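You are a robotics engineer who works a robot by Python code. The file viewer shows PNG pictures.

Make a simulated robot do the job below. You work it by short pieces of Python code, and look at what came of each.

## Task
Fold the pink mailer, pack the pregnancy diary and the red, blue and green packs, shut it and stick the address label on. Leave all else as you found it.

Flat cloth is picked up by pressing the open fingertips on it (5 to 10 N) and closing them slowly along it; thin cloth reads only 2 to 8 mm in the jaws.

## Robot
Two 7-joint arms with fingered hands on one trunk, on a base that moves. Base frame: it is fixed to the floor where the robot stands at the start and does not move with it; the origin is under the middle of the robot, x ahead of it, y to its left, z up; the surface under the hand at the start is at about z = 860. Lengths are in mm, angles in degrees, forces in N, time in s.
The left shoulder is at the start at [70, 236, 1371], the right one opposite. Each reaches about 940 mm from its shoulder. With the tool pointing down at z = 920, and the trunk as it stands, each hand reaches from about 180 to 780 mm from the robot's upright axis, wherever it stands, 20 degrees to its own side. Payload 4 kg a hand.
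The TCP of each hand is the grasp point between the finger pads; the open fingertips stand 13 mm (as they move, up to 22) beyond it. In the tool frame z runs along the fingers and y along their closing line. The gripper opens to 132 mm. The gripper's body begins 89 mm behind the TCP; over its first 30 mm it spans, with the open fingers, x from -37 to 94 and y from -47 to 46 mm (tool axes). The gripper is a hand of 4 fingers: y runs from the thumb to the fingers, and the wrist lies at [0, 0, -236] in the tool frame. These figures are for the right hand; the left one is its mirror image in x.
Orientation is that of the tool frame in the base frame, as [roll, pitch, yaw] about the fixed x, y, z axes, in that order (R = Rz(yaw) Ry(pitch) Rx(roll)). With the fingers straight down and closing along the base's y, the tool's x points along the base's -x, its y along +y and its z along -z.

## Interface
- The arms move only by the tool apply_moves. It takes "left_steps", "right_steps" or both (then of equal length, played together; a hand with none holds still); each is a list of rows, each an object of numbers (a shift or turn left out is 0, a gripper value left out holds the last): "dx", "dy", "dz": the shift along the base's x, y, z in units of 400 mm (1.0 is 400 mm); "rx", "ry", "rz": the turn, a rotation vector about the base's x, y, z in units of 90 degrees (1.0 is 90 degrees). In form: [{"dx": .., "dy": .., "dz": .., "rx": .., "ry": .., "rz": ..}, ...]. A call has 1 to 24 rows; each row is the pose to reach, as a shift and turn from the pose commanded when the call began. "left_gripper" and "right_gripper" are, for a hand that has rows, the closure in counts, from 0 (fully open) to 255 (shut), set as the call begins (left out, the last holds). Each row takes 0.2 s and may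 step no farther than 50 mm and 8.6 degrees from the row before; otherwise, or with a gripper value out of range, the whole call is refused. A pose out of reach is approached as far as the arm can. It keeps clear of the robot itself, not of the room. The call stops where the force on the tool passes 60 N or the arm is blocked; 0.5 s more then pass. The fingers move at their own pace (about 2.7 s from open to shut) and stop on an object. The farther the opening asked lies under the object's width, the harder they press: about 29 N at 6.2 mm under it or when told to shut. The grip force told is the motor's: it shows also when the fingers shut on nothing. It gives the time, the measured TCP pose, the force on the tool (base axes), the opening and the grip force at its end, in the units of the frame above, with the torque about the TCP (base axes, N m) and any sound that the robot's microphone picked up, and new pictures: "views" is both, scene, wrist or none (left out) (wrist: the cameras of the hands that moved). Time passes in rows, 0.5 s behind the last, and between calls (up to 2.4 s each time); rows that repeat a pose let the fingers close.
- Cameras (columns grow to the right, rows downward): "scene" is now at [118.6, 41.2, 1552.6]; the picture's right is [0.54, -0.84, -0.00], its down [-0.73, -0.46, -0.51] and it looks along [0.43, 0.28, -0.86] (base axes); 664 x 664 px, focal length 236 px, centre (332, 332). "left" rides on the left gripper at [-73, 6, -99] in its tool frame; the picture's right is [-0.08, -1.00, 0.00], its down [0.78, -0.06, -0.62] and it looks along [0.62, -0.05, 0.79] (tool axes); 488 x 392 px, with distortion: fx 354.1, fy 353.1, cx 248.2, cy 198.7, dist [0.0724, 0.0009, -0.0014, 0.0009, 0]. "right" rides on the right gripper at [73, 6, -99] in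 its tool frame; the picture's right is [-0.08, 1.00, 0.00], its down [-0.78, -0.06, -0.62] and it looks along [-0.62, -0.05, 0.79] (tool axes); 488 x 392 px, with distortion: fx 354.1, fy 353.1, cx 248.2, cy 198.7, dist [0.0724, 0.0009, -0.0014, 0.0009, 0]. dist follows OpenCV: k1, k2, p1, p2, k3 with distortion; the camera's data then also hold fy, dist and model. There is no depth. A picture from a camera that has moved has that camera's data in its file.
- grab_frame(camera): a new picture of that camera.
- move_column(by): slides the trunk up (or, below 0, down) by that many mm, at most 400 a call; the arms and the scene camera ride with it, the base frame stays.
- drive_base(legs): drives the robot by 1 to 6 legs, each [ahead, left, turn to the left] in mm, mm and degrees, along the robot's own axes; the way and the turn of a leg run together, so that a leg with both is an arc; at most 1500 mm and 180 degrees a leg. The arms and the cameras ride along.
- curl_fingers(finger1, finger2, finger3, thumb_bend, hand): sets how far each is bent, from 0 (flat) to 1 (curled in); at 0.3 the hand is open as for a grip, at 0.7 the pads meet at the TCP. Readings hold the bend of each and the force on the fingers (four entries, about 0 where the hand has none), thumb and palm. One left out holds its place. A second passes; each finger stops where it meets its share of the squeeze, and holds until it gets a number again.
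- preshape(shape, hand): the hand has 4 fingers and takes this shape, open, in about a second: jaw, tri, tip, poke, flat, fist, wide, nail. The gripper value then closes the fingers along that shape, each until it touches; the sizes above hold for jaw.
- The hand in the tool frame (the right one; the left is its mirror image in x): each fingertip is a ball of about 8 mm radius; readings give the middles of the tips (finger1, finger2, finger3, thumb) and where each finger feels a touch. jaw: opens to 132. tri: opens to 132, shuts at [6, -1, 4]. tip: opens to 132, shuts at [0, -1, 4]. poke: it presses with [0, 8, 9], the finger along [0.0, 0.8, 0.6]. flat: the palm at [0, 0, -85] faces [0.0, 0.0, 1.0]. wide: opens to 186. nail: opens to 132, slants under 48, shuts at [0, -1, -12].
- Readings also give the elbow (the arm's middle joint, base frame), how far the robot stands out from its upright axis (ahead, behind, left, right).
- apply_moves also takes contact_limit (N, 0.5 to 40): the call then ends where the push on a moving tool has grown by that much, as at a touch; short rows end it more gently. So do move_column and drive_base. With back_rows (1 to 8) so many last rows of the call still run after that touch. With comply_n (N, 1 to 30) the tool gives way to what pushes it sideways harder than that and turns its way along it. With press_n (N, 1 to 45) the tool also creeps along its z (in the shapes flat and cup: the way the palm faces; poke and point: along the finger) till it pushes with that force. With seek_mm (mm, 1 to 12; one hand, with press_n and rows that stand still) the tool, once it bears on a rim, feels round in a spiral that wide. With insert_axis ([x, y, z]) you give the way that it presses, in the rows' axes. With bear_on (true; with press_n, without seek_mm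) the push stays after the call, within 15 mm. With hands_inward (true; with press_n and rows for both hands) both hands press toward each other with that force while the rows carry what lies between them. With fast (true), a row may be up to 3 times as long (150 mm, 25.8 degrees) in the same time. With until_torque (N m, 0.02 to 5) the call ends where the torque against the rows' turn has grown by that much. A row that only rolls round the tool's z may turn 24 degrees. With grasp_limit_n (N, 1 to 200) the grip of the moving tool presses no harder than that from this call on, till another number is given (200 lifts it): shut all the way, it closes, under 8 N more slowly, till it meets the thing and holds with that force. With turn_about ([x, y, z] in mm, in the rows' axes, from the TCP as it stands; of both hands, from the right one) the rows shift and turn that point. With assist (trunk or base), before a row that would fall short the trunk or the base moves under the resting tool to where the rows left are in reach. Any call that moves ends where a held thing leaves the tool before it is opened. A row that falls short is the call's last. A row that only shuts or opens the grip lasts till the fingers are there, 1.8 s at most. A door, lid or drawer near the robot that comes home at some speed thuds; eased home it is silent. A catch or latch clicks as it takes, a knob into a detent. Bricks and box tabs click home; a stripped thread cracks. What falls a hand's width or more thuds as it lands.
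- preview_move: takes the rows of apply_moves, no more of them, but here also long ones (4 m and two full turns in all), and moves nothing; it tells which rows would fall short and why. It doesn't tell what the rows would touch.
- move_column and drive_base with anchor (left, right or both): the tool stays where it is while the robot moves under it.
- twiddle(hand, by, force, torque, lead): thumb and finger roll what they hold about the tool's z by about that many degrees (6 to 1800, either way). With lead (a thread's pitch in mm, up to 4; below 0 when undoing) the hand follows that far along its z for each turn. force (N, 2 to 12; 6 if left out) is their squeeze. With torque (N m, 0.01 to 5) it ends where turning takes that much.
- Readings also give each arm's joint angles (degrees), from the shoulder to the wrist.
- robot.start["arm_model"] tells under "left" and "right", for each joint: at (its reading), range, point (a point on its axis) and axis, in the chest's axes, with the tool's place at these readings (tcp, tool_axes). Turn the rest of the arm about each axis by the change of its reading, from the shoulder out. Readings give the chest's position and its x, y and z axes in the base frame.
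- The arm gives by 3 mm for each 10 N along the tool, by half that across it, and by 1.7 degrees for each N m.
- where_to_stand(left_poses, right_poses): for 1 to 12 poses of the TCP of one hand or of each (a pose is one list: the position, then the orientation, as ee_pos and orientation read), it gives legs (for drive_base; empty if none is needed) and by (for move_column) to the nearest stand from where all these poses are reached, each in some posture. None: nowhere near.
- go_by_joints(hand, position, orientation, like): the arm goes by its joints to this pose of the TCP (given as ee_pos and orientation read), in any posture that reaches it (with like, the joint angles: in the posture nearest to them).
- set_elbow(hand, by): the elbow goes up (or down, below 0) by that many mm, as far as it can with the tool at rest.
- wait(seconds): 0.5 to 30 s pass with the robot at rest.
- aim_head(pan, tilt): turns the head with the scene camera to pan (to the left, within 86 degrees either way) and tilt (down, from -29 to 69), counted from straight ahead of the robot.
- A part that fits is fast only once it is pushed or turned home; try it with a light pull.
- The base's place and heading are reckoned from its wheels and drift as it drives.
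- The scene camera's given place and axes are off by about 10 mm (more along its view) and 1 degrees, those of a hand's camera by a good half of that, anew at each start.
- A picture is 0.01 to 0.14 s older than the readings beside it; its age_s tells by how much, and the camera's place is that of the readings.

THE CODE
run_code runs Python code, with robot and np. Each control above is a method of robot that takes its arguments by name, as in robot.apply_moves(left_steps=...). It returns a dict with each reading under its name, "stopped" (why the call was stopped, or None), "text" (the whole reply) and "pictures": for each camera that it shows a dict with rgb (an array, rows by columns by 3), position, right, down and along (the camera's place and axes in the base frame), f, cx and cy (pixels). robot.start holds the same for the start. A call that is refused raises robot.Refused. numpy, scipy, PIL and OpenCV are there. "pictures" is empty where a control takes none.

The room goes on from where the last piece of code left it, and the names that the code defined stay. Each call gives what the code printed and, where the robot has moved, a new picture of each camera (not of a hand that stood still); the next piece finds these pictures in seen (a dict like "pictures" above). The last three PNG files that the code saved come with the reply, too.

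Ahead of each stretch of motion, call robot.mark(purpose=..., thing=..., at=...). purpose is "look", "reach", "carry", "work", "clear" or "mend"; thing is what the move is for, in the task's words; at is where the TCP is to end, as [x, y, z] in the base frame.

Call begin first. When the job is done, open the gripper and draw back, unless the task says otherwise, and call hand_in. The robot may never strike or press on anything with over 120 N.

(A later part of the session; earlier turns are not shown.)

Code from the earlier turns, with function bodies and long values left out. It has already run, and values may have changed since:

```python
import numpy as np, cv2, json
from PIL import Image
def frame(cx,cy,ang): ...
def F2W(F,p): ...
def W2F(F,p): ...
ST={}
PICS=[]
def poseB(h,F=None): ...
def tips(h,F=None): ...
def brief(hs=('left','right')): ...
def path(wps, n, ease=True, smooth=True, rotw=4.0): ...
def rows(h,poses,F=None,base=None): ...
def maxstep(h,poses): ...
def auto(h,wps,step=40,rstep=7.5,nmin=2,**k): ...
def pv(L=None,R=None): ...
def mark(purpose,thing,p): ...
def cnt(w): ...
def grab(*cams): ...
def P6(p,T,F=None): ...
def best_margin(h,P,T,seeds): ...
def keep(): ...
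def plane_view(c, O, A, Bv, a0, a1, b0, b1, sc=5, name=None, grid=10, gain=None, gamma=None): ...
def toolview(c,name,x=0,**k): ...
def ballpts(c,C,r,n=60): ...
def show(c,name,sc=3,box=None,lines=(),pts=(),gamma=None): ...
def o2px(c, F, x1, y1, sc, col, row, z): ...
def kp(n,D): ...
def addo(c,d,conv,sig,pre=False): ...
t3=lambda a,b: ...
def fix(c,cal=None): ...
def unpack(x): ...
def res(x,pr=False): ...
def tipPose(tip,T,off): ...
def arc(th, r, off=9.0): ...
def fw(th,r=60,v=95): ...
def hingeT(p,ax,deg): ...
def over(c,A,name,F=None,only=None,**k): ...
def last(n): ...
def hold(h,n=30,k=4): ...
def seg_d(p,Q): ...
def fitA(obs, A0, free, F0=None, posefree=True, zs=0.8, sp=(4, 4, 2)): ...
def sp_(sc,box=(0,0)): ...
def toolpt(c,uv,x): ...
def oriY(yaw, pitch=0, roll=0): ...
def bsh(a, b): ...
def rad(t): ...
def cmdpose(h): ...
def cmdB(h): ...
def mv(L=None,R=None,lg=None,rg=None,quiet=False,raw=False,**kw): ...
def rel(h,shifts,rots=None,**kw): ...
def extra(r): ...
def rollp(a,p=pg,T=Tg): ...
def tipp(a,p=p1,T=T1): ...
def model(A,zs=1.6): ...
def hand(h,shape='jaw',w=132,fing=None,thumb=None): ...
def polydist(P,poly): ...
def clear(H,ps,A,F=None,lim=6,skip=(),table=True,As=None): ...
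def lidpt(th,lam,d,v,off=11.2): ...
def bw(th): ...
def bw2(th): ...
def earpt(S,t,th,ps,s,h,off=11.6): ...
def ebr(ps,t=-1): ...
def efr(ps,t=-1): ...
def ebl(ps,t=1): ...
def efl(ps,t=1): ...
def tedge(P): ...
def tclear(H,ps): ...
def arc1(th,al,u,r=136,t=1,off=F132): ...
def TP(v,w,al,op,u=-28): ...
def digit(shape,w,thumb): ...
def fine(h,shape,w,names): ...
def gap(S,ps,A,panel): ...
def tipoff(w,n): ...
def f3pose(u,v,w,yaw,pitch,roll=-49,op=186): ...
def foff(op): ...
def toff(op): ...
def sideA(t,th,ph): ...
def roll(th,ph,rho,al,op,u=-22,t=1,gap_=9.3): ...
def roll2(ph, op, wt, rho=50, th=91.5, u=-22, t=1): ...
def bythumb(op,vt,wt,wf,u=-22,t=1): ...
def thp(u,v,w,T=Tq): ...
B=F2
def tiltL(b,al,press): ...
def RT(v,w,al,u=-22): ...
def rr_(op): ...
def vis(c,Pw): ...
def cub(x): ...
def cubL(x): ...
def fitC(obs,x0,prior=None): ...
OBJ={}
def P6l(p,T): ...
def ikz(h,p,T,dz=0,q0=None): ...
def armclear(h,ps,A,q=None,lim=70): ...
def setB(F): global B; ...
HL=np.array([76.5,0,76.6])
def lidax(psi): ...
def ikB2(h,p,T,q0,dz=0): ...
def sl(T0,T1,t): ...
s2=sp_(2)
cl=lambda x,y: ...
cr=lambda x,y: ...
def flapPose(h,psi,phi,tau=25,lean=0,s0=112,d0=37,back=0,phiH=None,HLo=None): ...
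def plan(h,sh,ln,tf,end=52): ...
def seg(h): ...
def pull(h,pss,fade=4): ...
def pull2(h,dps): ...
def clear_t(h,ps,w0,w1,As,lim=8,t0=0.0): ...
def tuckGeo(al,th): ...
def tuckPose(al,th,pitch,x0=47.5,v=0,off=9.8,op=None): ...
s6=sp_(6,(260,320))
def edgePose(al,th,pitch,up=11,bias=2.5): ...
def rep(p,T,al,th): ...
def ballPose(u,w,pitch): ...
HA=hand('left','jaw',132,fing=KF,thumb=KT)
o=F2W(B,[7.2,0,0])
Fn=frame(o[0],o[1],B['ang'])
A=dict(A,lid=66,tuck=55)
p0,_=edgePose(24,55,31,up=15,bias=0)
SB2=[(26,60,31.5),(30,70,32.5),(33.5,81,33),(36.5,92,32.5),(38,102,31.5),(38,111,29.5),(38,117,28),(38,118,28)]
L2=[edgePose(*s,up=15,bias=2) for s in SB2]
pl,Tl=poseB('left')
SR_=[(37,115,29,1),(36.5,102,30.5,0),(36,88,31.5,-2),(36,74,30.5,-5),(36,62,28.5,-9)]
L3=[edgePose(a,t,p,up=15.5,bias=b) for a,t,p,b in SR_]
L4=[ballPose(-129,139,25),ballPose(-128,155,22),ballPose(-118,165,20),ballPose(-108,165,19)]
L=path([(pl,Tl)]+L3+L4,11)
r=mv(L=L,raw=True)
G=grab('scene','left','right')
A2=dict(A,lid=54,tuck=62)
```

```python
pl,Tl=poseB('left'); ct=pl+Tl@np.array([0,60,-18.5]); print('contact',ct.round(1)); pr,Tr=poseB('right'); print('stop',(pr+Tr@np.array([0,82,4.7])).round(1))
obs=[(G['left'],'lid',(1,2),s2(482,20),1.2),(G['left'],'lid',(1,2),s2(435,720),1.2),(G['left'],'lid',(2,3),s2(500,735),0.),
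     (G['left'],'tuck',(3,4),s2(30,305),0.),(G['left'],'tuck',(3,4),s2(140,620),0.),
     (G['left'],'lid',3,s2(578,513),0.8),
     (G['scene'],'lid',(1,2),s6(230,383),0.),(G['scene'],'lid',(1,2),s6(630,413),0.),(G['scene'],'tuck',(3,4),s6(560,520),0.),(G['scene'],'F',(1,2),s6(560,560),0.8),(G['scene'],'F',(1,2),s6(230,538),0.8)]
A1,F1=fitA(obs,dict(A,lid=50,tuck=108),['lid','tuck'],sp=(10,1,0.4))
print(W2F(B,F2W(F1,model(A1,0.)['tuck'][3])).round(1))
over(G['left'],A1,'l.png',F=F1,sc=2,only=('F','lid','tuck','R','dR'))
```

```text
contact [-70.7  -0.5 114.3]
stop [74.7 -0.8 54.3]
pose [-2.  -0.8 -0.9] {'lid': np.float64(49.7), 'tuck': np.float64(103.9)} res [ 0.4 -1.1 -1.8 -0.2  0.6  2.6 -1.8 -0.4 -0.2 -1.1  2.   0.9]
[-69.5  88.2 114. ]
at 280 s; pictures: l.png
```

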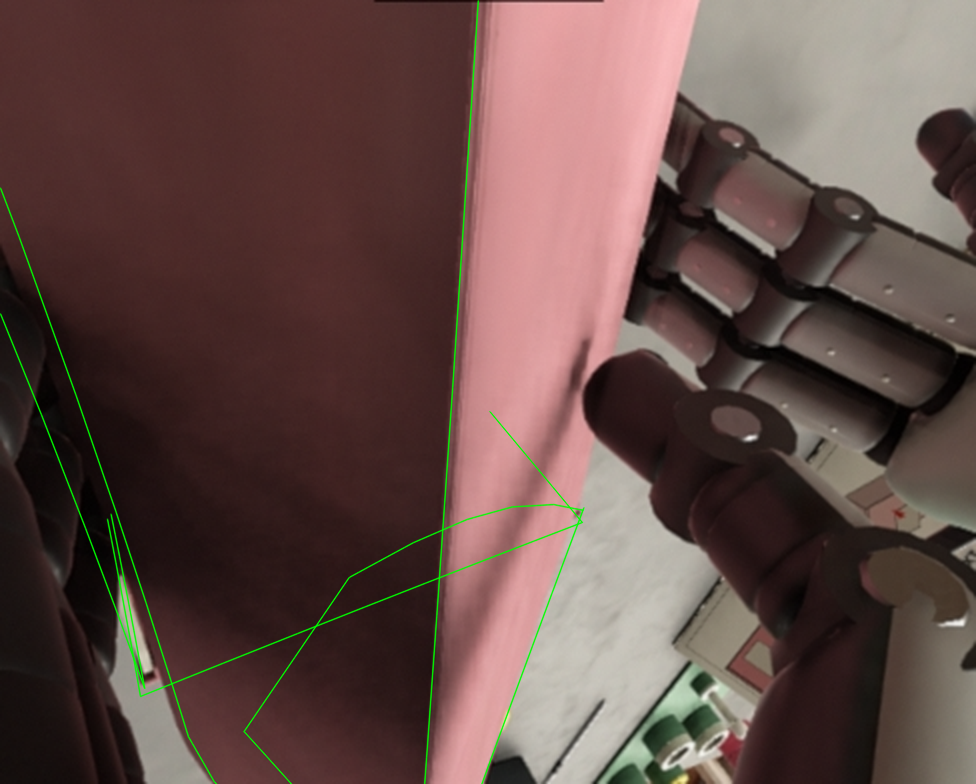

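```python
o=F2W(B,[-2.2,0,0]); Fn=frame(o[0],o[1],B['ang']); Fn['o'][2]=B['o'][2]; setB(Fn); A=dict(A,lid=49.7,tuck=104)
OPN=92; print(digit('jaw',92,False).round(1)); HJ=hand('left','jaw',92)
def crookPose(al,th,pitch,k,b=0):
    H,t,o=tuckGeo(al,th); return tipPose(H+67*t+1.5*o+[b,0,0],oriY(180,-pitch,0),np.array([0,60,-18.5])*(1-k)+k*np.array([0,51,-17.]))
def ballJ(u,w,pitch): return tipPose([u,0,w],oriY(180,-pitch,0),foff(92))
pl,Tl=poseB('left'); print(pl.round(1),crookPose(40.3,104,29.4,0)[0].round(1))
SR_=[(39.5,94,29,.4,0),(38.5,80,28,.8,-1),(38,66,26,1,-3),(38,53,23,1,-9)]
L3=[crookPose(*s) for s in SR_]
L4=[ballJ(-132,138,20),ballJ(-132,158,17),ballJ(-123,172,15),ballJ(-110,174,14)]
L=path([(pl,Tl)]+L3+L4,11)
print(maxstep('left',L),[(p+T@foff(92)).round()[[0,2]].tolist() for p,T in L])
clear(HJ,L3,A,lim=6,As=[dict(A,lid=90-s[0],tuck=s[1]) for s in SR_])
for al,th in((38,50),(38,60),(41,52)): print(al,th); clear(HJ,L[-5:],dict(A,lid=90-al,tuck=th),lim=8)
pv(L=L)
```

```text
[[ 30.  -90. ]
 [ 57.1 -45.4]
 [ 59.6 -15.7]
 [ 54.    4.8]]
[-7.100e+00 -1.000e-01  1.276e+02] [ -7.2  -0.  127.2]
(np.float64(16.723864671971974), np.float64(2.582085775416759)) [[-55.0, 97.0], [-65.0, 99.0], [-79.0, 104.0], [-93.0, 114.0], [-105.0, 127.0], [-121.0, 134.0], [-132.0, 141.0], [-132.0, 159.0], [-123.0, 172.0], [-114.0, 174.0], [-110.0, 174.0]]
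0 [-21.0, -0.0, 130.0] ['tuck:f1m -6']
1 [-38.0, -0.0, 136.0] ['tuck:f1m -2']
2 [-51.0, -0.0, 146.0] ['tuck:f1d 1']
3 [-62.0, -0.0, 157.0] ['tuck:f1d 6']
38 50
0 [-83.0, -0.0, 163.0] ['lid:thtip 3', 'tuck:thtip 4']
1 [-81.0, -0.0, 180.0] []
2 [-72.0, -0.0, 191.0] []
3 [-62.0, -0.0, 192.0] []
4 [-59.0, -0.0, 192.0] []
38 60
0 [-83.0, -0.0, 163.0] ['lid:thtip 3', 'tuck:thtip 4']
1 [-81.0, -0.0, 180.0] []
2 [-72.0, -0.0, 191.0] []
3 [-62.0, -0.0, 192.0] []
4 [-59.0, -0.0, 192.0] []
41 52
0 [-83.0, -0.0, 163.0] ['lid:thtip -5', 'tuck:thtip -4']
1 [-81.0, -0.0, 180.0] ['lid:thtip 8', 'tuck:thtip 8']
2 [-72.0, -0.0, 191.0] []
3 [-62.0, -0.0, 192.0] ['tuck:f1tip 7']
4 [-59.0, -0.0, 192.0] ['tuck:f1tip 5']
every row is in reach
left fingertips at the last pose, as now bent (base frame): [[171.0, 285.0, 1030.0], [184.0, 266.0, 1030.0], [198.0, 247.0, 1030.0], [262.0, 328.0, 1059.0]]
at 280 s; pictures: scene
```

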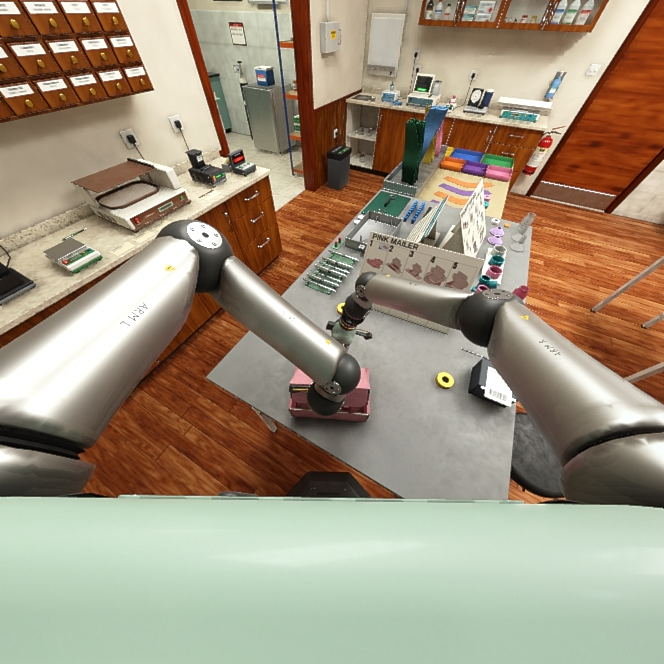

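```python
SR_=[(39.5,94,29.5,.4,0),(38.5,80,29.5,.8,-1),(38,66,29,1,-3),(38,53,28,1,-8)]
L3=[crookPose(*s) for s in SR_]
L4=[ballJ(-128,143,27),ballJ(-128,162,23),ballJ(-121,174,19),ballJ(-111,176,16)]
L=path([(pl,Tl)]+L3+L4,11)
print(maxstep('left',L),[(p+T@foff(92)).round()[[0,2]].tolist() for p,T in L])
for al,th in((38,50),(41,52)): print(al,th); clear(HJ,L[-6:],dict(A,lid=90-al,tuck=th),lim=7)
mark('work','tuck flap of the pink mailer',L[-1][0])
r=mv(L=L,raw=True,lg=cnt(92)); print(r.get('heard')); brief(['right'])
print(L[-1][0].round(1))
G=grab('scene','left','right')
A2=dict(A,lid=52,tuck=56)
over(G['scene'],A2,'s.png',sc=6,box=(260,320,400,460),only=('F','lid','tuck','R','L'))
over(G['left'],A2,'l.png',sc=2,only=('F','lid','tuck','R','dR'))
```

```text
(np.float64(15.914599201453994), np.float64(3.8931095298980054)) [[-55.0, 97.0], [-64.0, 99.0], [-79.0, 104.0], [-92.0, 113.0], [-102.0, 126.0], [-115.0, 136.0], [-128.0, 143.0], [-128.0, 162.0], [-122.0, 174.0], [-114.0, 176.0], [-111.0, 176.0]]
38 50
0 [-70.0, -0.0, 165.0] []
1 [-82.0, -0.0, 172.0] []
2 [-80.0, -0.0, 188.0] []
3 [-72.0, -0.0, 196.0] []
4 [-64.0, -0.0, 196.0] []
5 [-60.0, -0.0, 196.0] []
41 52
0 [-70.0, -0.0, 165.0] []
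1 [-82.0, -0.0, 172.0] []
2 [-80.0, -0.0, 188.0] []
3 [-72.0, -0.0, 196.0] []
4 [-64.0, -0.0, 196.0] []
5 [-60.0, -0.0, 196.0] []
t 283.3 stopped None
left p [-58.7   1.  196.9] z [ 0.289  0.002 -0.957] y [-0.957  0.    -0.289] F [0.2 0.2 0.9] M [0.02 0.01 0.04] w 93.5 gf 0.0 jaw ff [0.1, 0.1, 0.1, 0.0, 0.0, 0.0]
    tips [[-108.6, 23.8, 175.7], [-109.3, 1.5, 176.4], [-109.2, -22.3, 175.2], [-4.3, 1.3, 209.7]] q [99.8, -0.6, -119.8, 124.3, -68.1, -22.7, 29.6]
None
t 283.3 stopped None
right p [158.9  -2.4  59.2] z [ 0.     0.282 -0.959] y [-1.     0.001  0.   ] F [-0.   0.9 -0.2] M [-0.    0.03  0.04] w 132.1 gf 0.0 jaw ff [0.0, 0.0, 0.0, 0.1, 0.0, 0.0]
    tips [[84.4, -22.6, 48.0], [84.8, -0.5, 54.1], [85.1, 21.1, 60.6], [235.7, -1.9, 55.1]] q [68.9, 11.8, -98.5, 57.8, -55.8, 0.2, -43.0]
[-60.4  -0.  195.5]
at 283 s; pictures: scene, left, s.png, l.png
```

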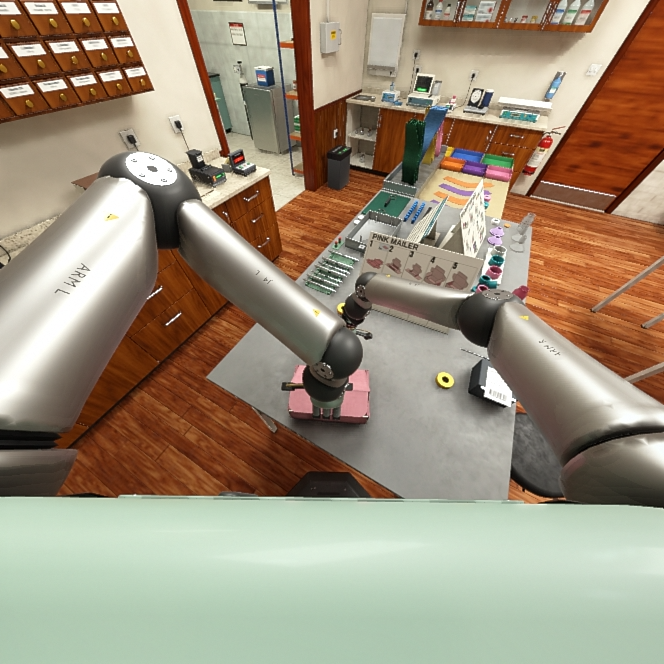

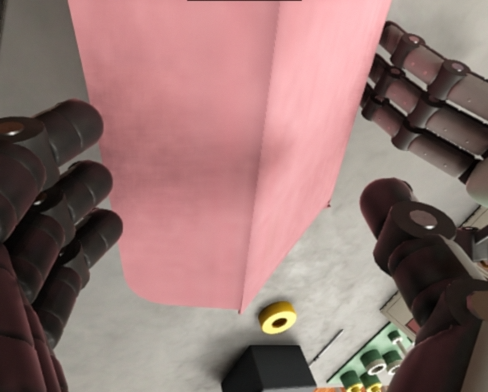

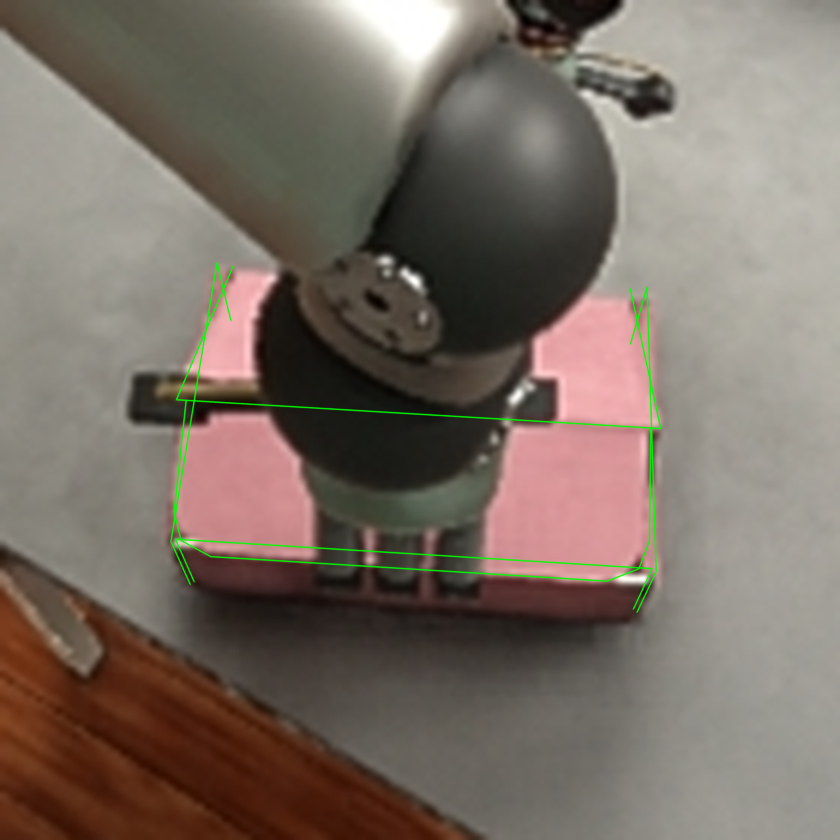

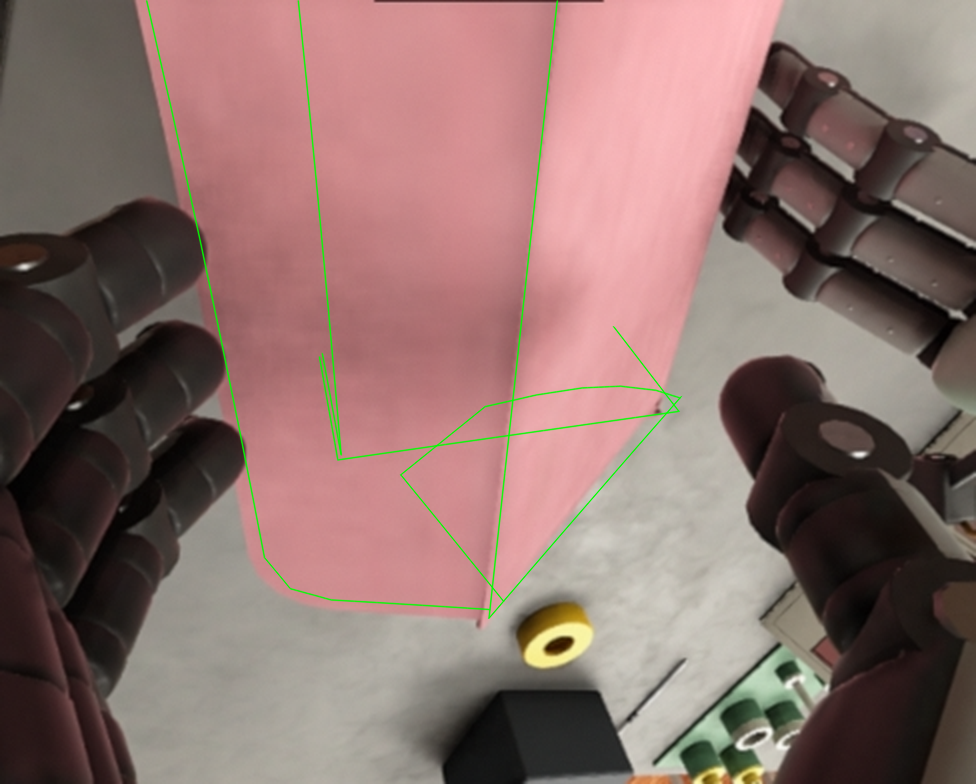

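```python
obs=[(G['left'],'lid',2,s2(483,627),0.),(G['left'],'lid',(1,2),s2(555,20),1.2),(G['left'],'lid',(1,2),s2(508,420),1.2),(G['left'],'lid',(2,3),s2(570,510),0.),
     (G['left'],'tuck',(3,4),s2(145,30),0.),(G['left'],'tuck',(3,4),s2(238,510),0.),(G['left'],'tuck',(6,7),s2(380,613),0.),
     (G['left'],'lid',3,s2(657,407),0.8),
     (G['scene'],'lid',(1,2),s6(620,427),0.),(G['scene'],'F',1,s6(650,578),0.8),(G['scene'],'F',2,s6(174,549),0.8)]
A1,F1=fitA(obs,dict(A,lid=50,tuck=58),['lid','tuck'],sp=(10,2,1))
over(G['left'],A1,'l.png',F=F1,sc=2,only=('F','lid','tuck','R','dR'))
over(G['right'],A1,'r.png',F=F1,sc=2,only=('B','L','lid','base'))
```

```text
pose [-4.1 -0.6 -1. ] {'lid': np.float64(50.8), 'tuck': np.float64(58.9)} res [-0.3  0.9  0.3 -1.  -3.  -0.4  0.9 -0.1  4.4 -1.9 -0.5  0.1  1.5 -0.5
 -1.6]
at 283 s; pictures: l.png, r.png
```

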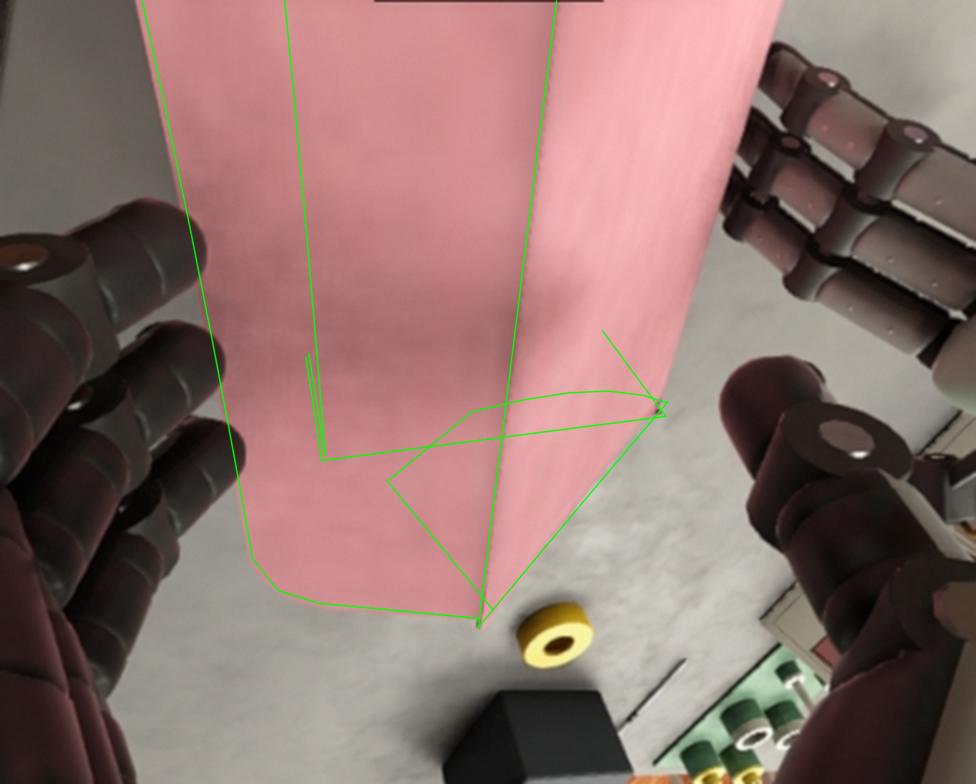

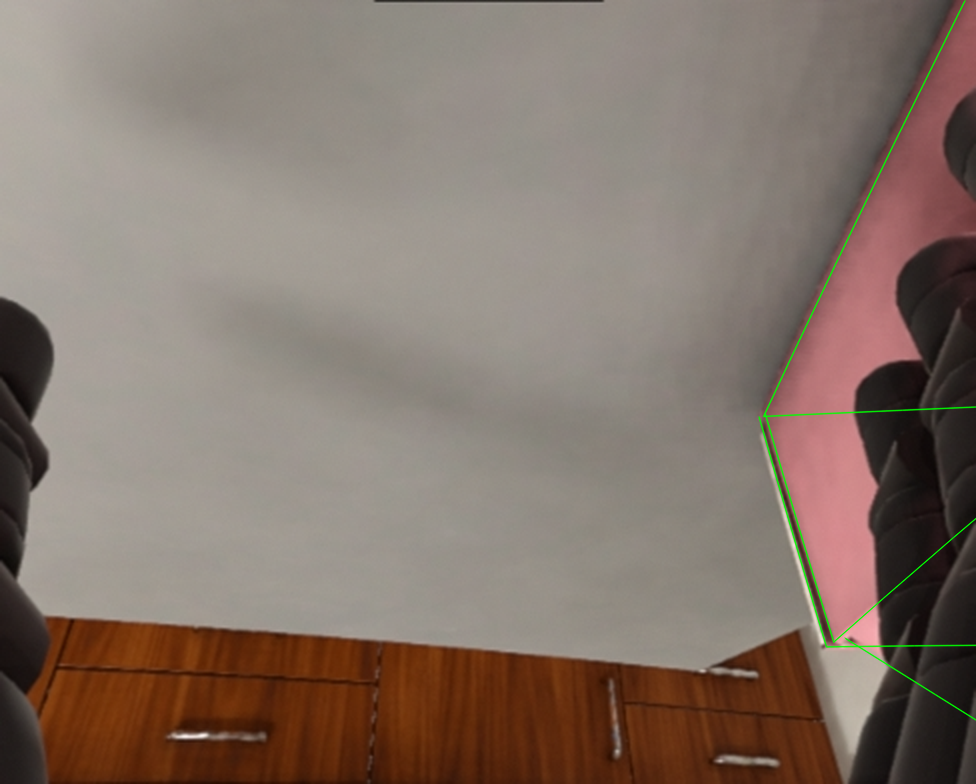

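```python
pl,Tl=poseB('left')
def facePose(al,th,pi,b,off=9.8,x0=52):
    p,T=tuckPose(al,th,pi,x0=x0,off=off,op=92); return p+[b,0,0],T
SP=[(39,59,17,-4.1,14),(38.7,62,17.5,-4,9.8),(37.5,71,19,-3.5,9.8),(36,81,20,-1.5,9.8),(34.5,91,20,1,9.8),(33,101,19.5,2.5,9.8),(32,108,18.5,3.3,9.8),(31.5,111,18,3.5,9.8)]
L=[facePose(*s) for s in SP]
print(maxstep('left',L))
for s,(p,T) in zip(SP,L):
    th_=p+T@toff(92)-[s[3],0,0]; s_,n=lidax(90-s[0]); print(s[:2],p.round(),(p+T@foff(92)).round(1),'thumb s %.0f gap %.0f'%((th_-HL)@s_,-(th_-HL)@n-11.8))
mark('work','tuck flap of the pink mailer',L[-1][0])
r=mv(L=L,raw=True,contact_limit=9); print(r.get('heard')); brief(['right'])
print(L[-1][0].round(1))
G=grab('scene','left','right')
A2=dict(A,lid=58.5,tuck=111)
over(G['scene'],A2,'s.png',sc=6,box=(260,320,400,460),only=('F','lid','tuck','R','L'))
over(G['left'],A2,'l.png',sc=2,only=('F','lid','tuck','R','dR'))
```

```text
(np.float64(15.750864601083839), np.float64(1.5000000000000027))
(39, 59) [-47.  -0. 187.] [-97.    0.  166.2] thumb s 128 gap 42
(38.7, 62) [-45.  -0. 180.] [-95.1   0.  158.8] thumb s 122 gap 39
(37.5, 71) [-43.  -0. 170.] [-92.7   0.  148.2] thumb s 116 gap 36
(36, 81) [-38.  -0. 160.] [-87.2   0.  137.1] thumb s 106 gap 33
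(34.5, 91) [-31.  -0. 151.] [-79.8   0.  127.6] thumb s 96 gap 30
(33, 101) [-23.  -0. 142.] [-72.4   0.  119.8] thumb s 85 gap 29
(32, 108) [-17.  -0. 137.] [-67.1   0.  115.5] thumb s 77 gap 28
(31.5, 111) [-15.  -0. 135.] [-65.    0.  113.8] thumb s 73 gap 28
   > left_touch: [[-22.9, 49.0, 8.7], [0.2, 48.4, 9.2], [23.2, 49.1, 9.3], -]
   > right_touch: [[23.6, 81.8, 6.4], [0.0, 81.7, 5.6], [-22.9, 81.8, 5.5], -]
t 287.0 stopped None
left p [-17.4  -1.3 137. ] z [ 0.301 -0.002 -0.954] y [-0.954 -0.001 -0.301] F [-3.1 -0.5  1.7] M [0.   0.11 0.06] w 92.3 gf 0.0 jaw ff [0.7, 1.1, 1.2, 0.0, 0.1, 0.0]
    tips [[-67.9, 21.7, 116.4], [-67.8, -0.8, 115.9], [-68.9, -24.1, 115.8], [36.9, -0.9, 150.4]] q [93.4, 0.1, -126.2, 112.7, -59.9, -26.9, 17.1]
None
t 287.0 stopped None
right p [160.   -1.   59.3] z [ 0.     0.282 -0.959] y [-1.     0.001  0.   ] F [ 1.6 -0.1  0.1] M [-0.01 -0.    0.  ] w 132.1 gf 0.0 jaw ff [0.3, 0.7, 0.6, 0.0, 0.1, 0.1]
    tips [[85.6, -21.2, 48.1], [86.6, 0.5, 53.8], [87.7, 23.1, 60.1], [236.8, -0.5, 55.2]] q [68.9, 11.8, -98.4, 57.6, -55.9, 0.2, -43.0]
[-15.2  -0.  135.1]
at 287 s; pictures: scene, left, s.png, l.png
```

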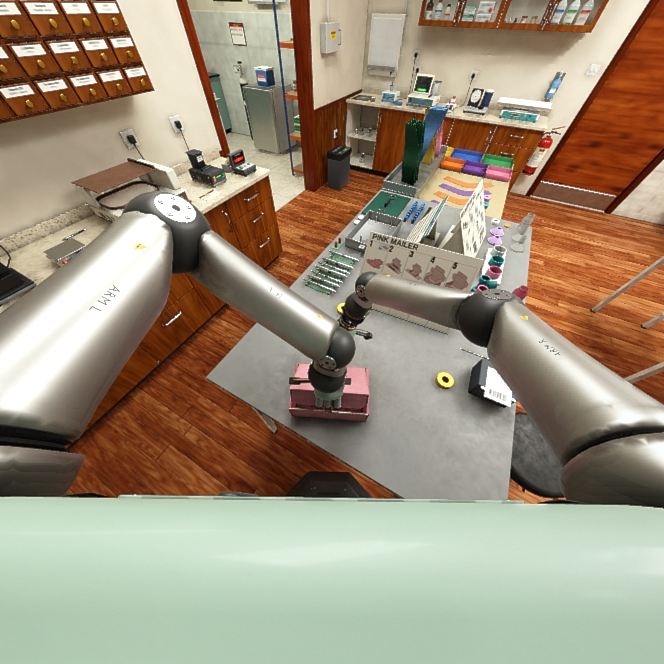

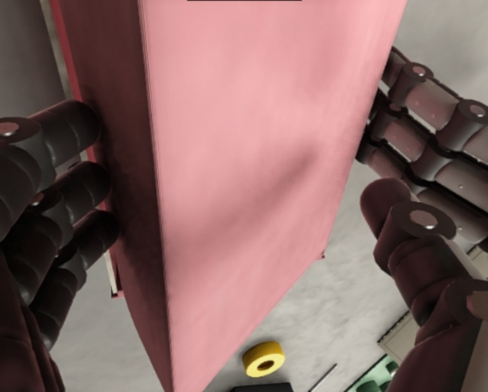

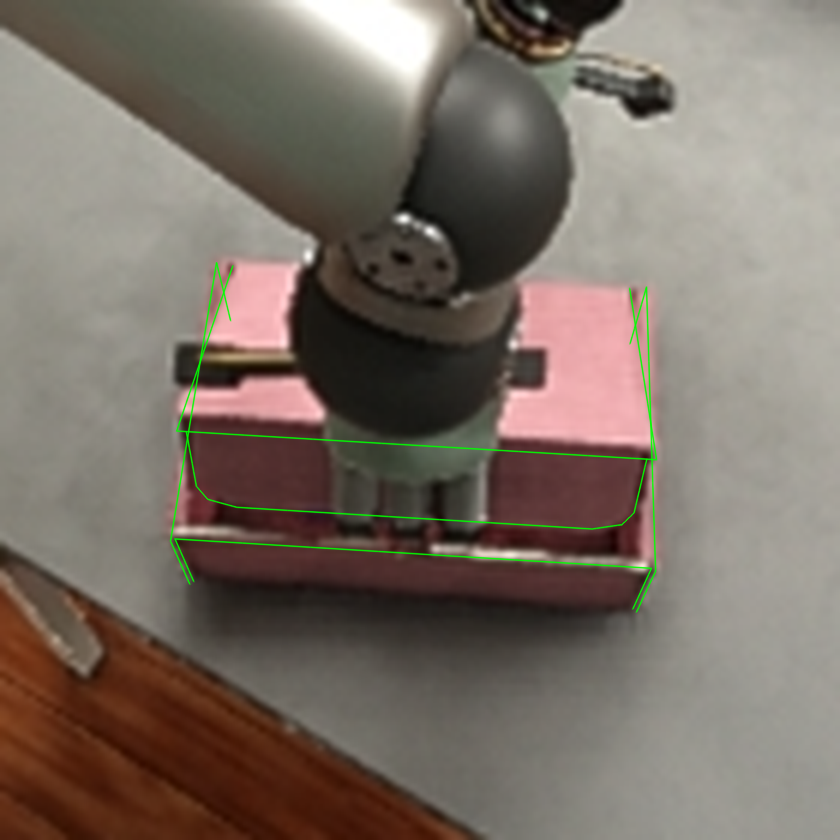

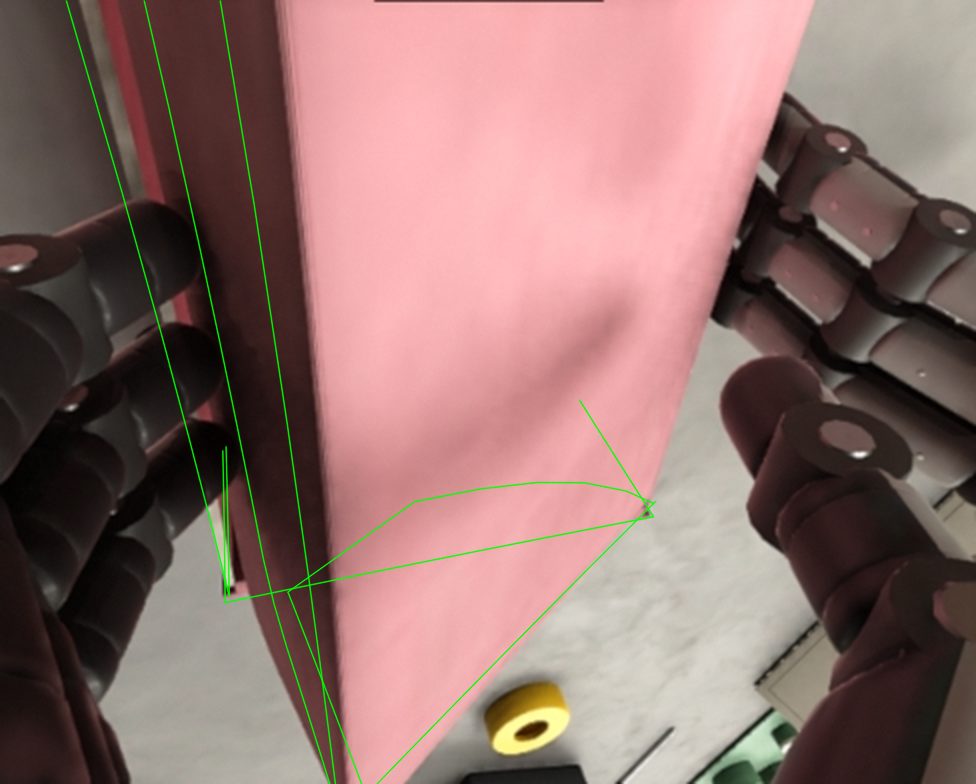

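```python
obs=[(G['left'],'lid',(1,2),s2(283,20),1.2),(G['left'],'lid',(1,2),s2(340,740),1.2),(G['left'],'lid',(2,3),s2(500,667),0.),
     (G['left'],'tuck',(3,4),s2(126,20),0.),(G['left'],'tuck',(3,4),s2(160,170),0.),
     (G['left'],'lid',3,s2(647,512),0.8),(G['left'],'F',(1,2),s2(102,40),1.6),(G['left'],'F',(1,2),s2(127,150),1.6),
     (G['scene'],'lid',(1,2),s6(600,446),0.),(G['scene'],'lid',(1,2),s6(230,416),0.),(G['scene'],'F',(1,2),s6(560,559),1.6),(G['scene'],'F',(1,2),s6(230,533),1.6)]
A1,F1=fitA(obs,dict(A,lid=56,tuck=107),['lid','tuck'],sp=(10,1,0.7))
m=model(A1,0.); print('tip',m['tuck'][3].round(1),'hinge',m['tuck'][0].round(1))
pl,Tl=poseB('left',F1); C=pl+Tl@foff(92); H,t,o=tuckGeo(90-A1['lid'],A1['tuck']); print('ball',C.round(1),'x',((C-H)@t).round(1),'off',((C-H)@o).round(1))
over(G['left'],A1,'l.png',F=F1,sc=3,box=(0,0,260,392),only=('F','lid','tuck','R','dR'),gamma=0.7)
show(G['scene'],'s.png',sc=10,box=(280,380,380,430),gamma=0.6)
```

```text
pose [ 2.5 -0.6 -1.4] {'lid': np.float64(57.8), 'tuck': np.float64(106.4)} res [ 0.3 -0.3 -0.7  0.1 -0.2  2.8 -1.9  0.6 -0.1 -1.1 -0.8  0.6 -0.2]
tip [-69.8  88.   92.1] hinge [-51.6 106.5 156.6]
ball [-69.9  -2.4 116.2] x 43.9 off 8.2
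at 287 s; pictures: l.png, s.png
```

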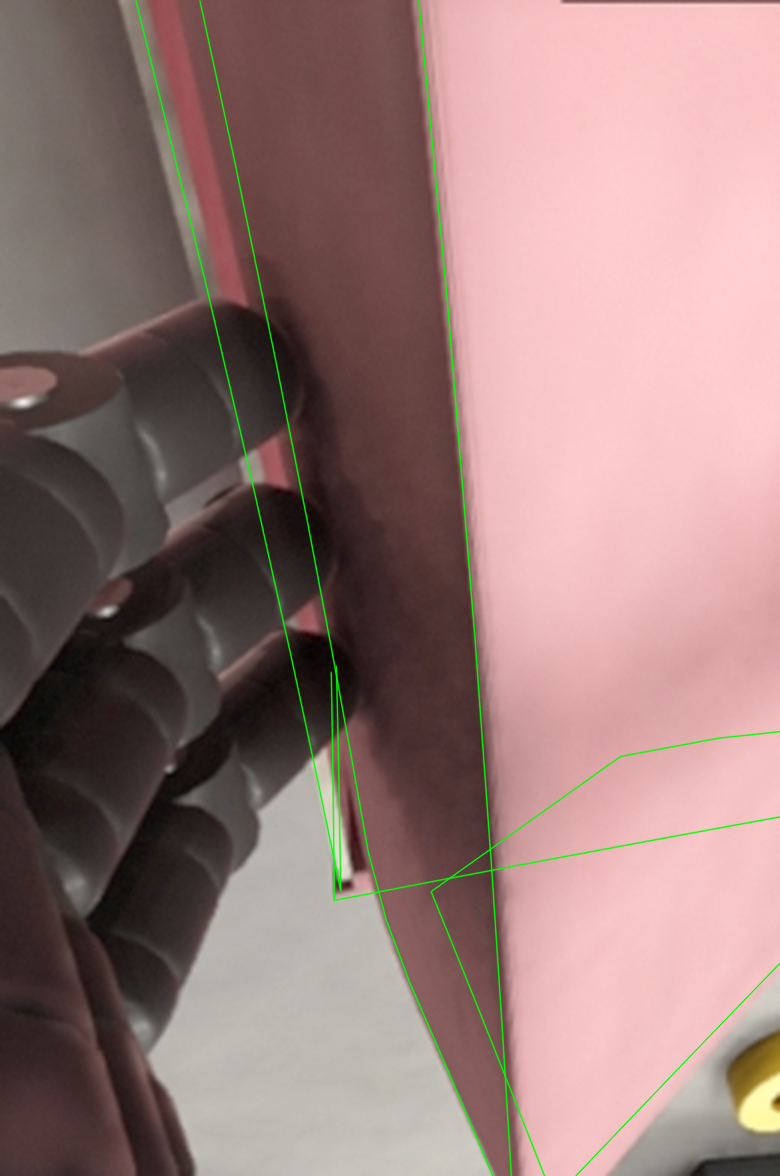

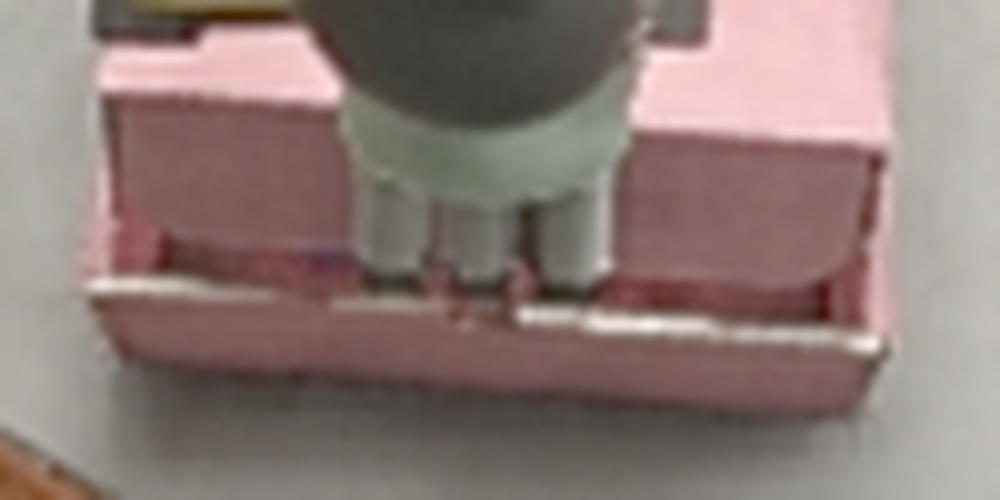

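```python
Fn=frame(*F2W(B,[2.5,0,0])[:2],B['ang']-0.7); Fn['o'][2]=B['o'][2]; setB(Fn); A=dict(A1)
pl,Tl=poseB('left'); p0,_=tuckPose(32.2,106.4,17.5,x0=51.8,off=8.2,op=92); d0=pl-p0; print(d0.round(1))
SI=[(31.3,109.5,17),(29,111.5,16),(26,112,14.5),(23,111,13),(20.5,110,12),(19.5,109,11.5)]
L=[tuckPose(a,t,p,x0=51.8,off=8.2,op=92) for a,t,p in SI]; L=[(p+[d0[0],d0[1],0],T) for p,T in L]
for s,(p,T) in zip(SI,L):
    th_=p+T@toff(92); s_,n=lidax(90-s[0]); H,t,o=tuckGeo(*s[:2]); print(s[:2],(p+T@foff(92)).round(1),'tip',(H+67*t+1.8*o).round(1)[[0,2]],'thumb s %.0f gap %.0f'%((th_-HL)@s_,-(th_-HL)@n-11.8))
mark('work','tuck flap of the pink mailer',L[-1][0])
r=mv(L=L,raw=True,contact_limit=6); print(r.get('heard')); brief(['right'])
print(L[-1][0].round(1))
G=grab('scene','left','right')
A2=dict(A,lid=70.5,tuck=109)
over(G['scene'],A2,'s.png',sc=8,box=(275,350,385,440),only=('F','lid','tuck'),gamma=0.7)
over(G['left'],A2,'l.png',sc=2,only=('F','lid','tuck','R','dR'),gamma=0.7)
```

```text
[-0.1 -1.5 -0.1]
(31.3, 109.5) [-68.2  -1.5 113.6] tip [-66.7  89.1] thumb s 71 gap 27
(29, 111.5) [-68.   -1.5 108. ] tip [-64.8  82.9] thumb s 65 gap 23
(26, 112) [-69.   -1.5 101. ] tip [-64.3  75.4] thumb s 59 gap 18
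(23, 111) [-70.8  -1.5  94. ] tip [-65.3  68.1] thumb s 55 gap 11
(20.5, 110) [-72.2  -1.5  88.1] tip [-65.9  62. ] thumb s 52 gap 6
(19.5, 109) [-73.1  -1.5  85.7] tip [-66.8  59.5] thumb s 51 gap 4
   > left_touch: [[-22.8, 47.6, 7.3], [-0.3, 46.9, 6.5], [22.9, 46.0, 7.3], -]
   > right_touch: [-, [-0.4, 81.4, 4.8], [-23.3, 80.7, 4.8], -]
t 289.2 stopped None
left p [-19.3  -2.9  98.3] z [ 0.199  0.001 -0.98 ] y [-0.98   0.002 -0.199] F [-2.4  0.5  1. ] M [ 0.03  0.08 -0.01] w 92.4 gf 0.0 jaw ff [0.8, 0.7, 0.8, 0.0, 0.1, 0.0]
    tips [[-70.7, 20.7, 82.3], [-71.6, -2.3, 82.6], [-70.8, -26.6, 83.0], [36.1, -2.7, 106.0]] q [89.3, 1.3, -127.6, 105.6, -55.3, -21.8, 8.2]
None
t 289.2 stopped None
right p [158.1   0.9  59.2] z [-0.003  0.282 -0.959] y [-1.    -0.011  0.   ] F [ 3.7 -1.2  0.9] M [-0.02  0.01 -0.05] w 131.7 gf 0.1 jaw ff [0.1, 1.9, 1.2, 0.0, 0.0, 0.0]
    tips [[83.8, -20.0, 46.7], [84.7, 1.0, 54.4], [83.8, 24.0, 61.0], [234.8, 2.3, 55.1]] q [68.9, 11.8, -98.4, 57.7, -55.9, 0.2, -43.0]
[-21.1  -1.5 101.2]
at 289 s; pictures: scene, left, s.png, l.png
```

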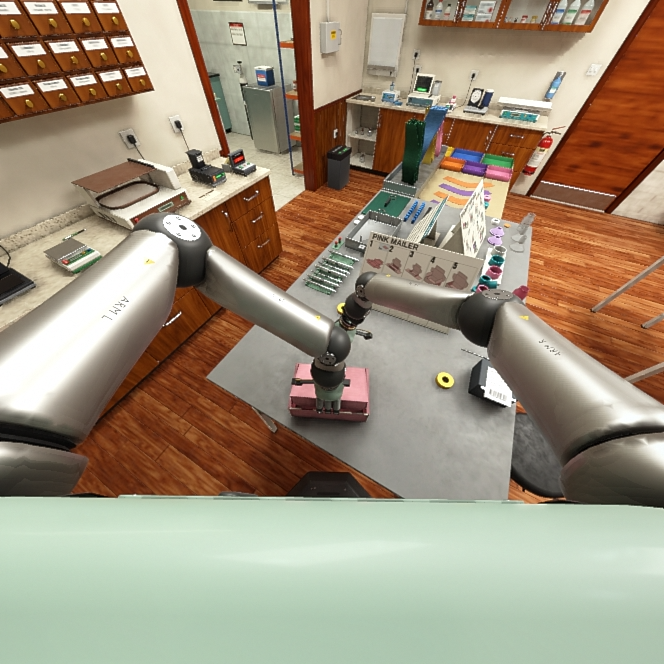

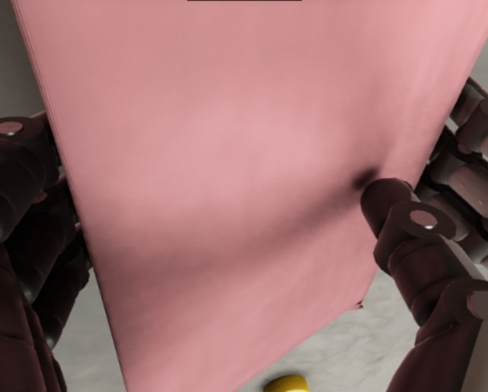

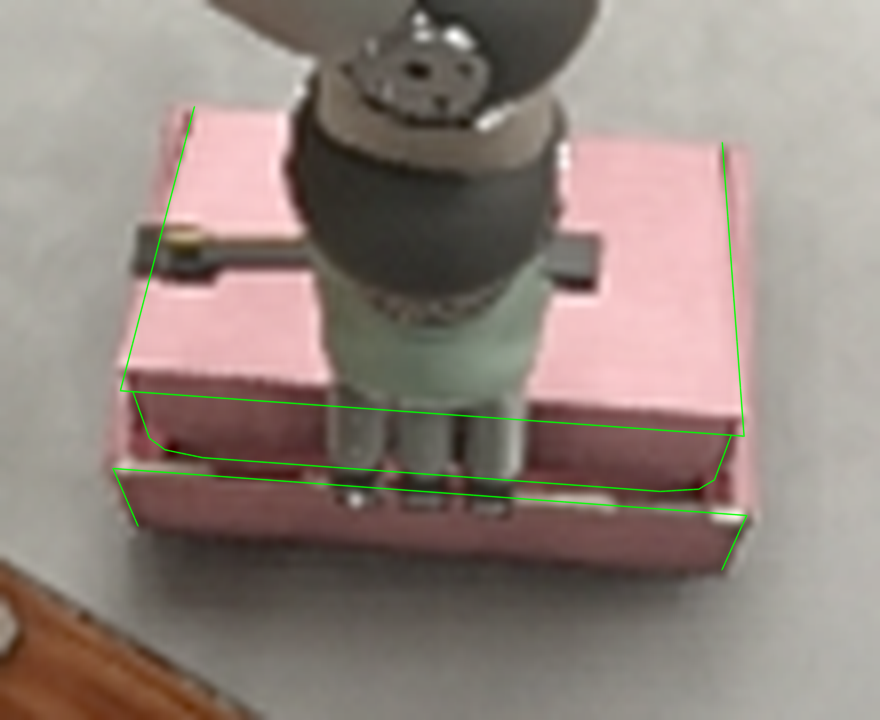

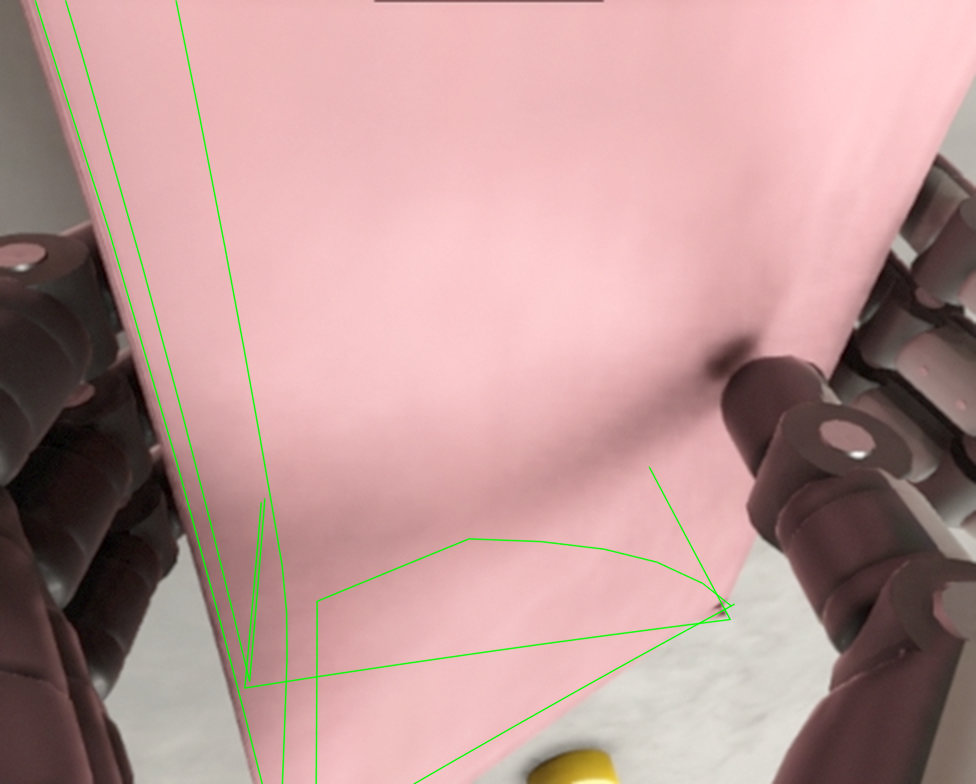

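```python
s8=sp_(8,(275,350))
obs=[(G['left'],'lid',(1,2),s2(33,20),1.0),(G['left'],'lid',(1,2),s2(248,740),1.0),(G['left'],'lid',(2,3),s2(500,765),0.),
     (G['left'],'lid',3,s2(722,608),0.8),
     (G['scene'],'lid',(1,2),s8(640,409),0.),(G['scene'],'lid',(1,2),s8(220,377),0.),(G['scene'],'F',(1,2),s8(580,498),1.2),(G['scene'],'F',(1,2),s8(170,467),1.2)]
A1,F1=fitA(obs,dict(A,lid=68,tuck=110),['lid'],sp=(10,1,0.7))
m=model(A1,0.); print('tip',m['tuck'][3].round(1),'hinge',m['tuck'][0].round(1))
show(G['scene'],'s.png',sc=10,box=(280,380,380,430),gamma=0.5)
print(ST['chest position'],ST['trunk travel left (down, up)'])
```

```text
pose [-1.5 -0.3 -0.1] {'lid': np.float64(66.7)} res [ 0.4 -0.8 -0.4  3.  -0.4 -0.4 -0.5  2.5  2.5]
tip [-66.3  88.   68.9] hinge [-62.4 106.5 135.8]
[-36.0, 65.2, 1463.5] [-942.0, -2.0]
at 289 s; pictures: s.png
```

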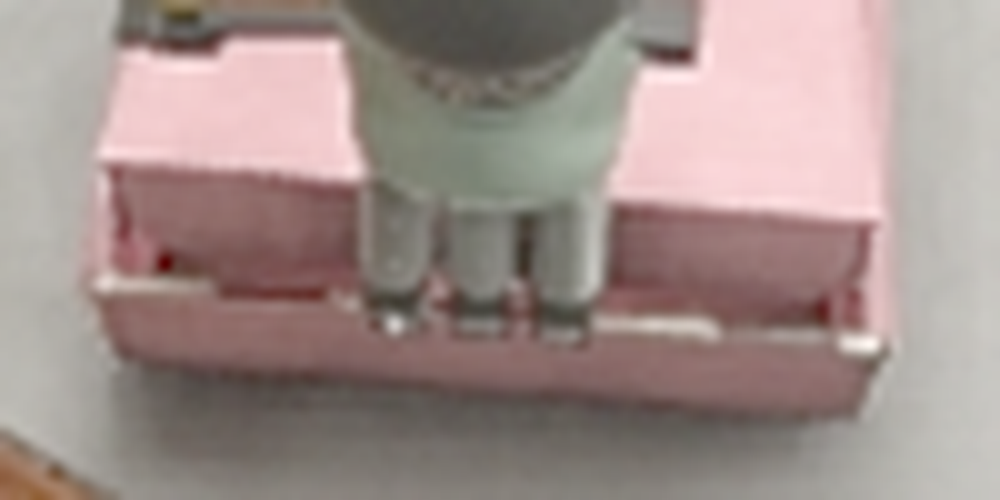

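```python
for i,p in enumerate(PICS):
    if p['name']=='scene': print(i,np.round(p['position']).tolist(),end='; ')
print()
sc_=[p for p in PICS if p['name']=='scene']
print(OBJ['disp'].round(1))
cands=[i for i,p in enumerate(PICS) if p['name']=='scene'][-14:]
ims=[show(PICS[i],None,sc=3,box=(440,335,540,425)) for i in cands]
Image.fromarray(np.vstack([np.hstack(ims[:5]),np.hstack(ims[5:10])])).save('a.png'); print(cands)
```

```text
2 [61.0, 152.0, 1558.0]; 3 [61.0, 153.0, 1556.0]; 6 [60.0, 152.0, 1557.0]; 9 [59.0, 151.0, 1557.0]; 12 [60.0, 151.0, 1556.0]; 15 [58.0, 149.0, 1558.0]; 19 [58.0, 150.0, 1558.0]; 20 [58.0, 150.0, 1558.0]; 25 [59.0, 150.0, 1558.0]; 30 [60.0, 152.0, 1560.0]; 35 [62.0, 151.0, 1559.0]; 39 [60.0, 150.0, 1559.0]; 42 [63.0, 152.0, 1563.0]; 44 [63.0, 152.0, 1563.0]; 48 [63.0, 152.0, 1563.0]; 50 [63.0, 152.0, 1563.0]; 54 [62.0, 153.0, 1564.0]; 59 [63.0, 152.0, 1561.0]; 62 [61.0, 150.0, 1562.0]; 64 [61.0, 150.0, 1562.0]; 67 [60.0, 149.0, 1561.0]; 69 [61.0, 150.0, 1562.0]; 72 [59.0, 148.0, 1565.0]; 75 [58.0, 148.0, 1563.0]; 77 [58.0, 148.0, 1563.0]; 78 [58.0, 148.0, 1563.0]; 82 [59.0, 148.0, 1565.0]; 85 [58.0, 148.0, 1565.0]; 88 [58.0, 149.0, 1565.0]; 91 [59.0, 148.0, 1562.0]; 92 [59.0, 149.0, 1562.0]; 95 [59.0, 151.0, 1565.0]; 98 [59.0, 150.0, 1562.0]; 101 [59.0, 150.0, 1562.0]; 103 [59.0, 150.0, 1563.0]; 105 [58.0, 151.0, 1560.0]; 107 [58.0, 150.0, 1561.0]; 110 [59.0, 149.0, 1563.0]; 113 [60.0, 148.0, 1562.0]; 115 [61.0, 147.0, 1562.0]; 117 [61.0, 146.0, 1562.0]; 119 [60.0, 152.0, 1566.0]; 122 [61.0, 151.0, 1563.0]; 125 [61.0, 151.0, 1562.0]; 128 [62.0, 150.0, 1561.0]; 131 [62.0, 151.0, 1560.0]; 134 [62.0, 150.0, 1561.0]; 137 [62.0, 151.0, 1561.0]; 140 [61.0, 148.0, 1564.0]; 143 [60.0, 149.0, 1564.0]; 145 [62.0, 150.0, 1563.0]; 148 [62.0, 150.0, 1561.0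]; 151 [62.0, 150.0, 1561.0]; 154 [61.0, 149.0, 1561.0]; 157 [61.0, 149.0, 1559.0]; 160 [62.0, 149.0, 1559.0]; 163 [62.0, 149.0, 1561.0]; 165 [61.0, 150.0, 1562.0]; 168 [59.0, 150.0, 1563.0]; 170 [63.0, 150.0, 1562.0]; 175 [63.0, 149.0, 1560.0]; 180 [62.0, 153.0, 1560.0]; 183 [62.0, 149.0, 1562.0]; 186 [61.0, 148.0, 1558.0]; 189 [62.0, 149.0, 1558.0]; 191 [62.0, 154.0, 1555.0]; 195 [62.0, 153.0, 1559.0]; 198 [62.0, 154.0, 1640.0]; 201 [63.0, 151.0, 1642.0]; 204 [63.0, 152.0, 1648.0]; 207 [62.0, 152.0, 1648.0]; 210 [62.0, 152.0, 1649.0]; 213 [60.0, 150.0, 1649.0]; 216 [58.0, 149.0, 1649.0]; 219 [61.0, 151.0, 1648.0]; 222 [63.0, 152.0, 1651.0]; 225 [63.0, 152.0, 1650.0]; 228 [63.0, 152.0, 1650.0]; 230 [63.0, 152.0, 1650.0]; 233 [63.0, 152.0, 1650.0]; 236 [63.0, 153.0, 1650.0]; 239 [63.0, 152.0, 1650.0]; 242 [63.0, 152.0, 1651.0]; 245 [63.0, 152.0, 1650.0]; 
[  73.  -552.5  -22.4  106.7  116.4   72.4]
[207, 210, 213, 216, 219, 222, 225, 228, 230, 233, 236, 239, 242, 245]
at 289 s; pictures: a.png
```

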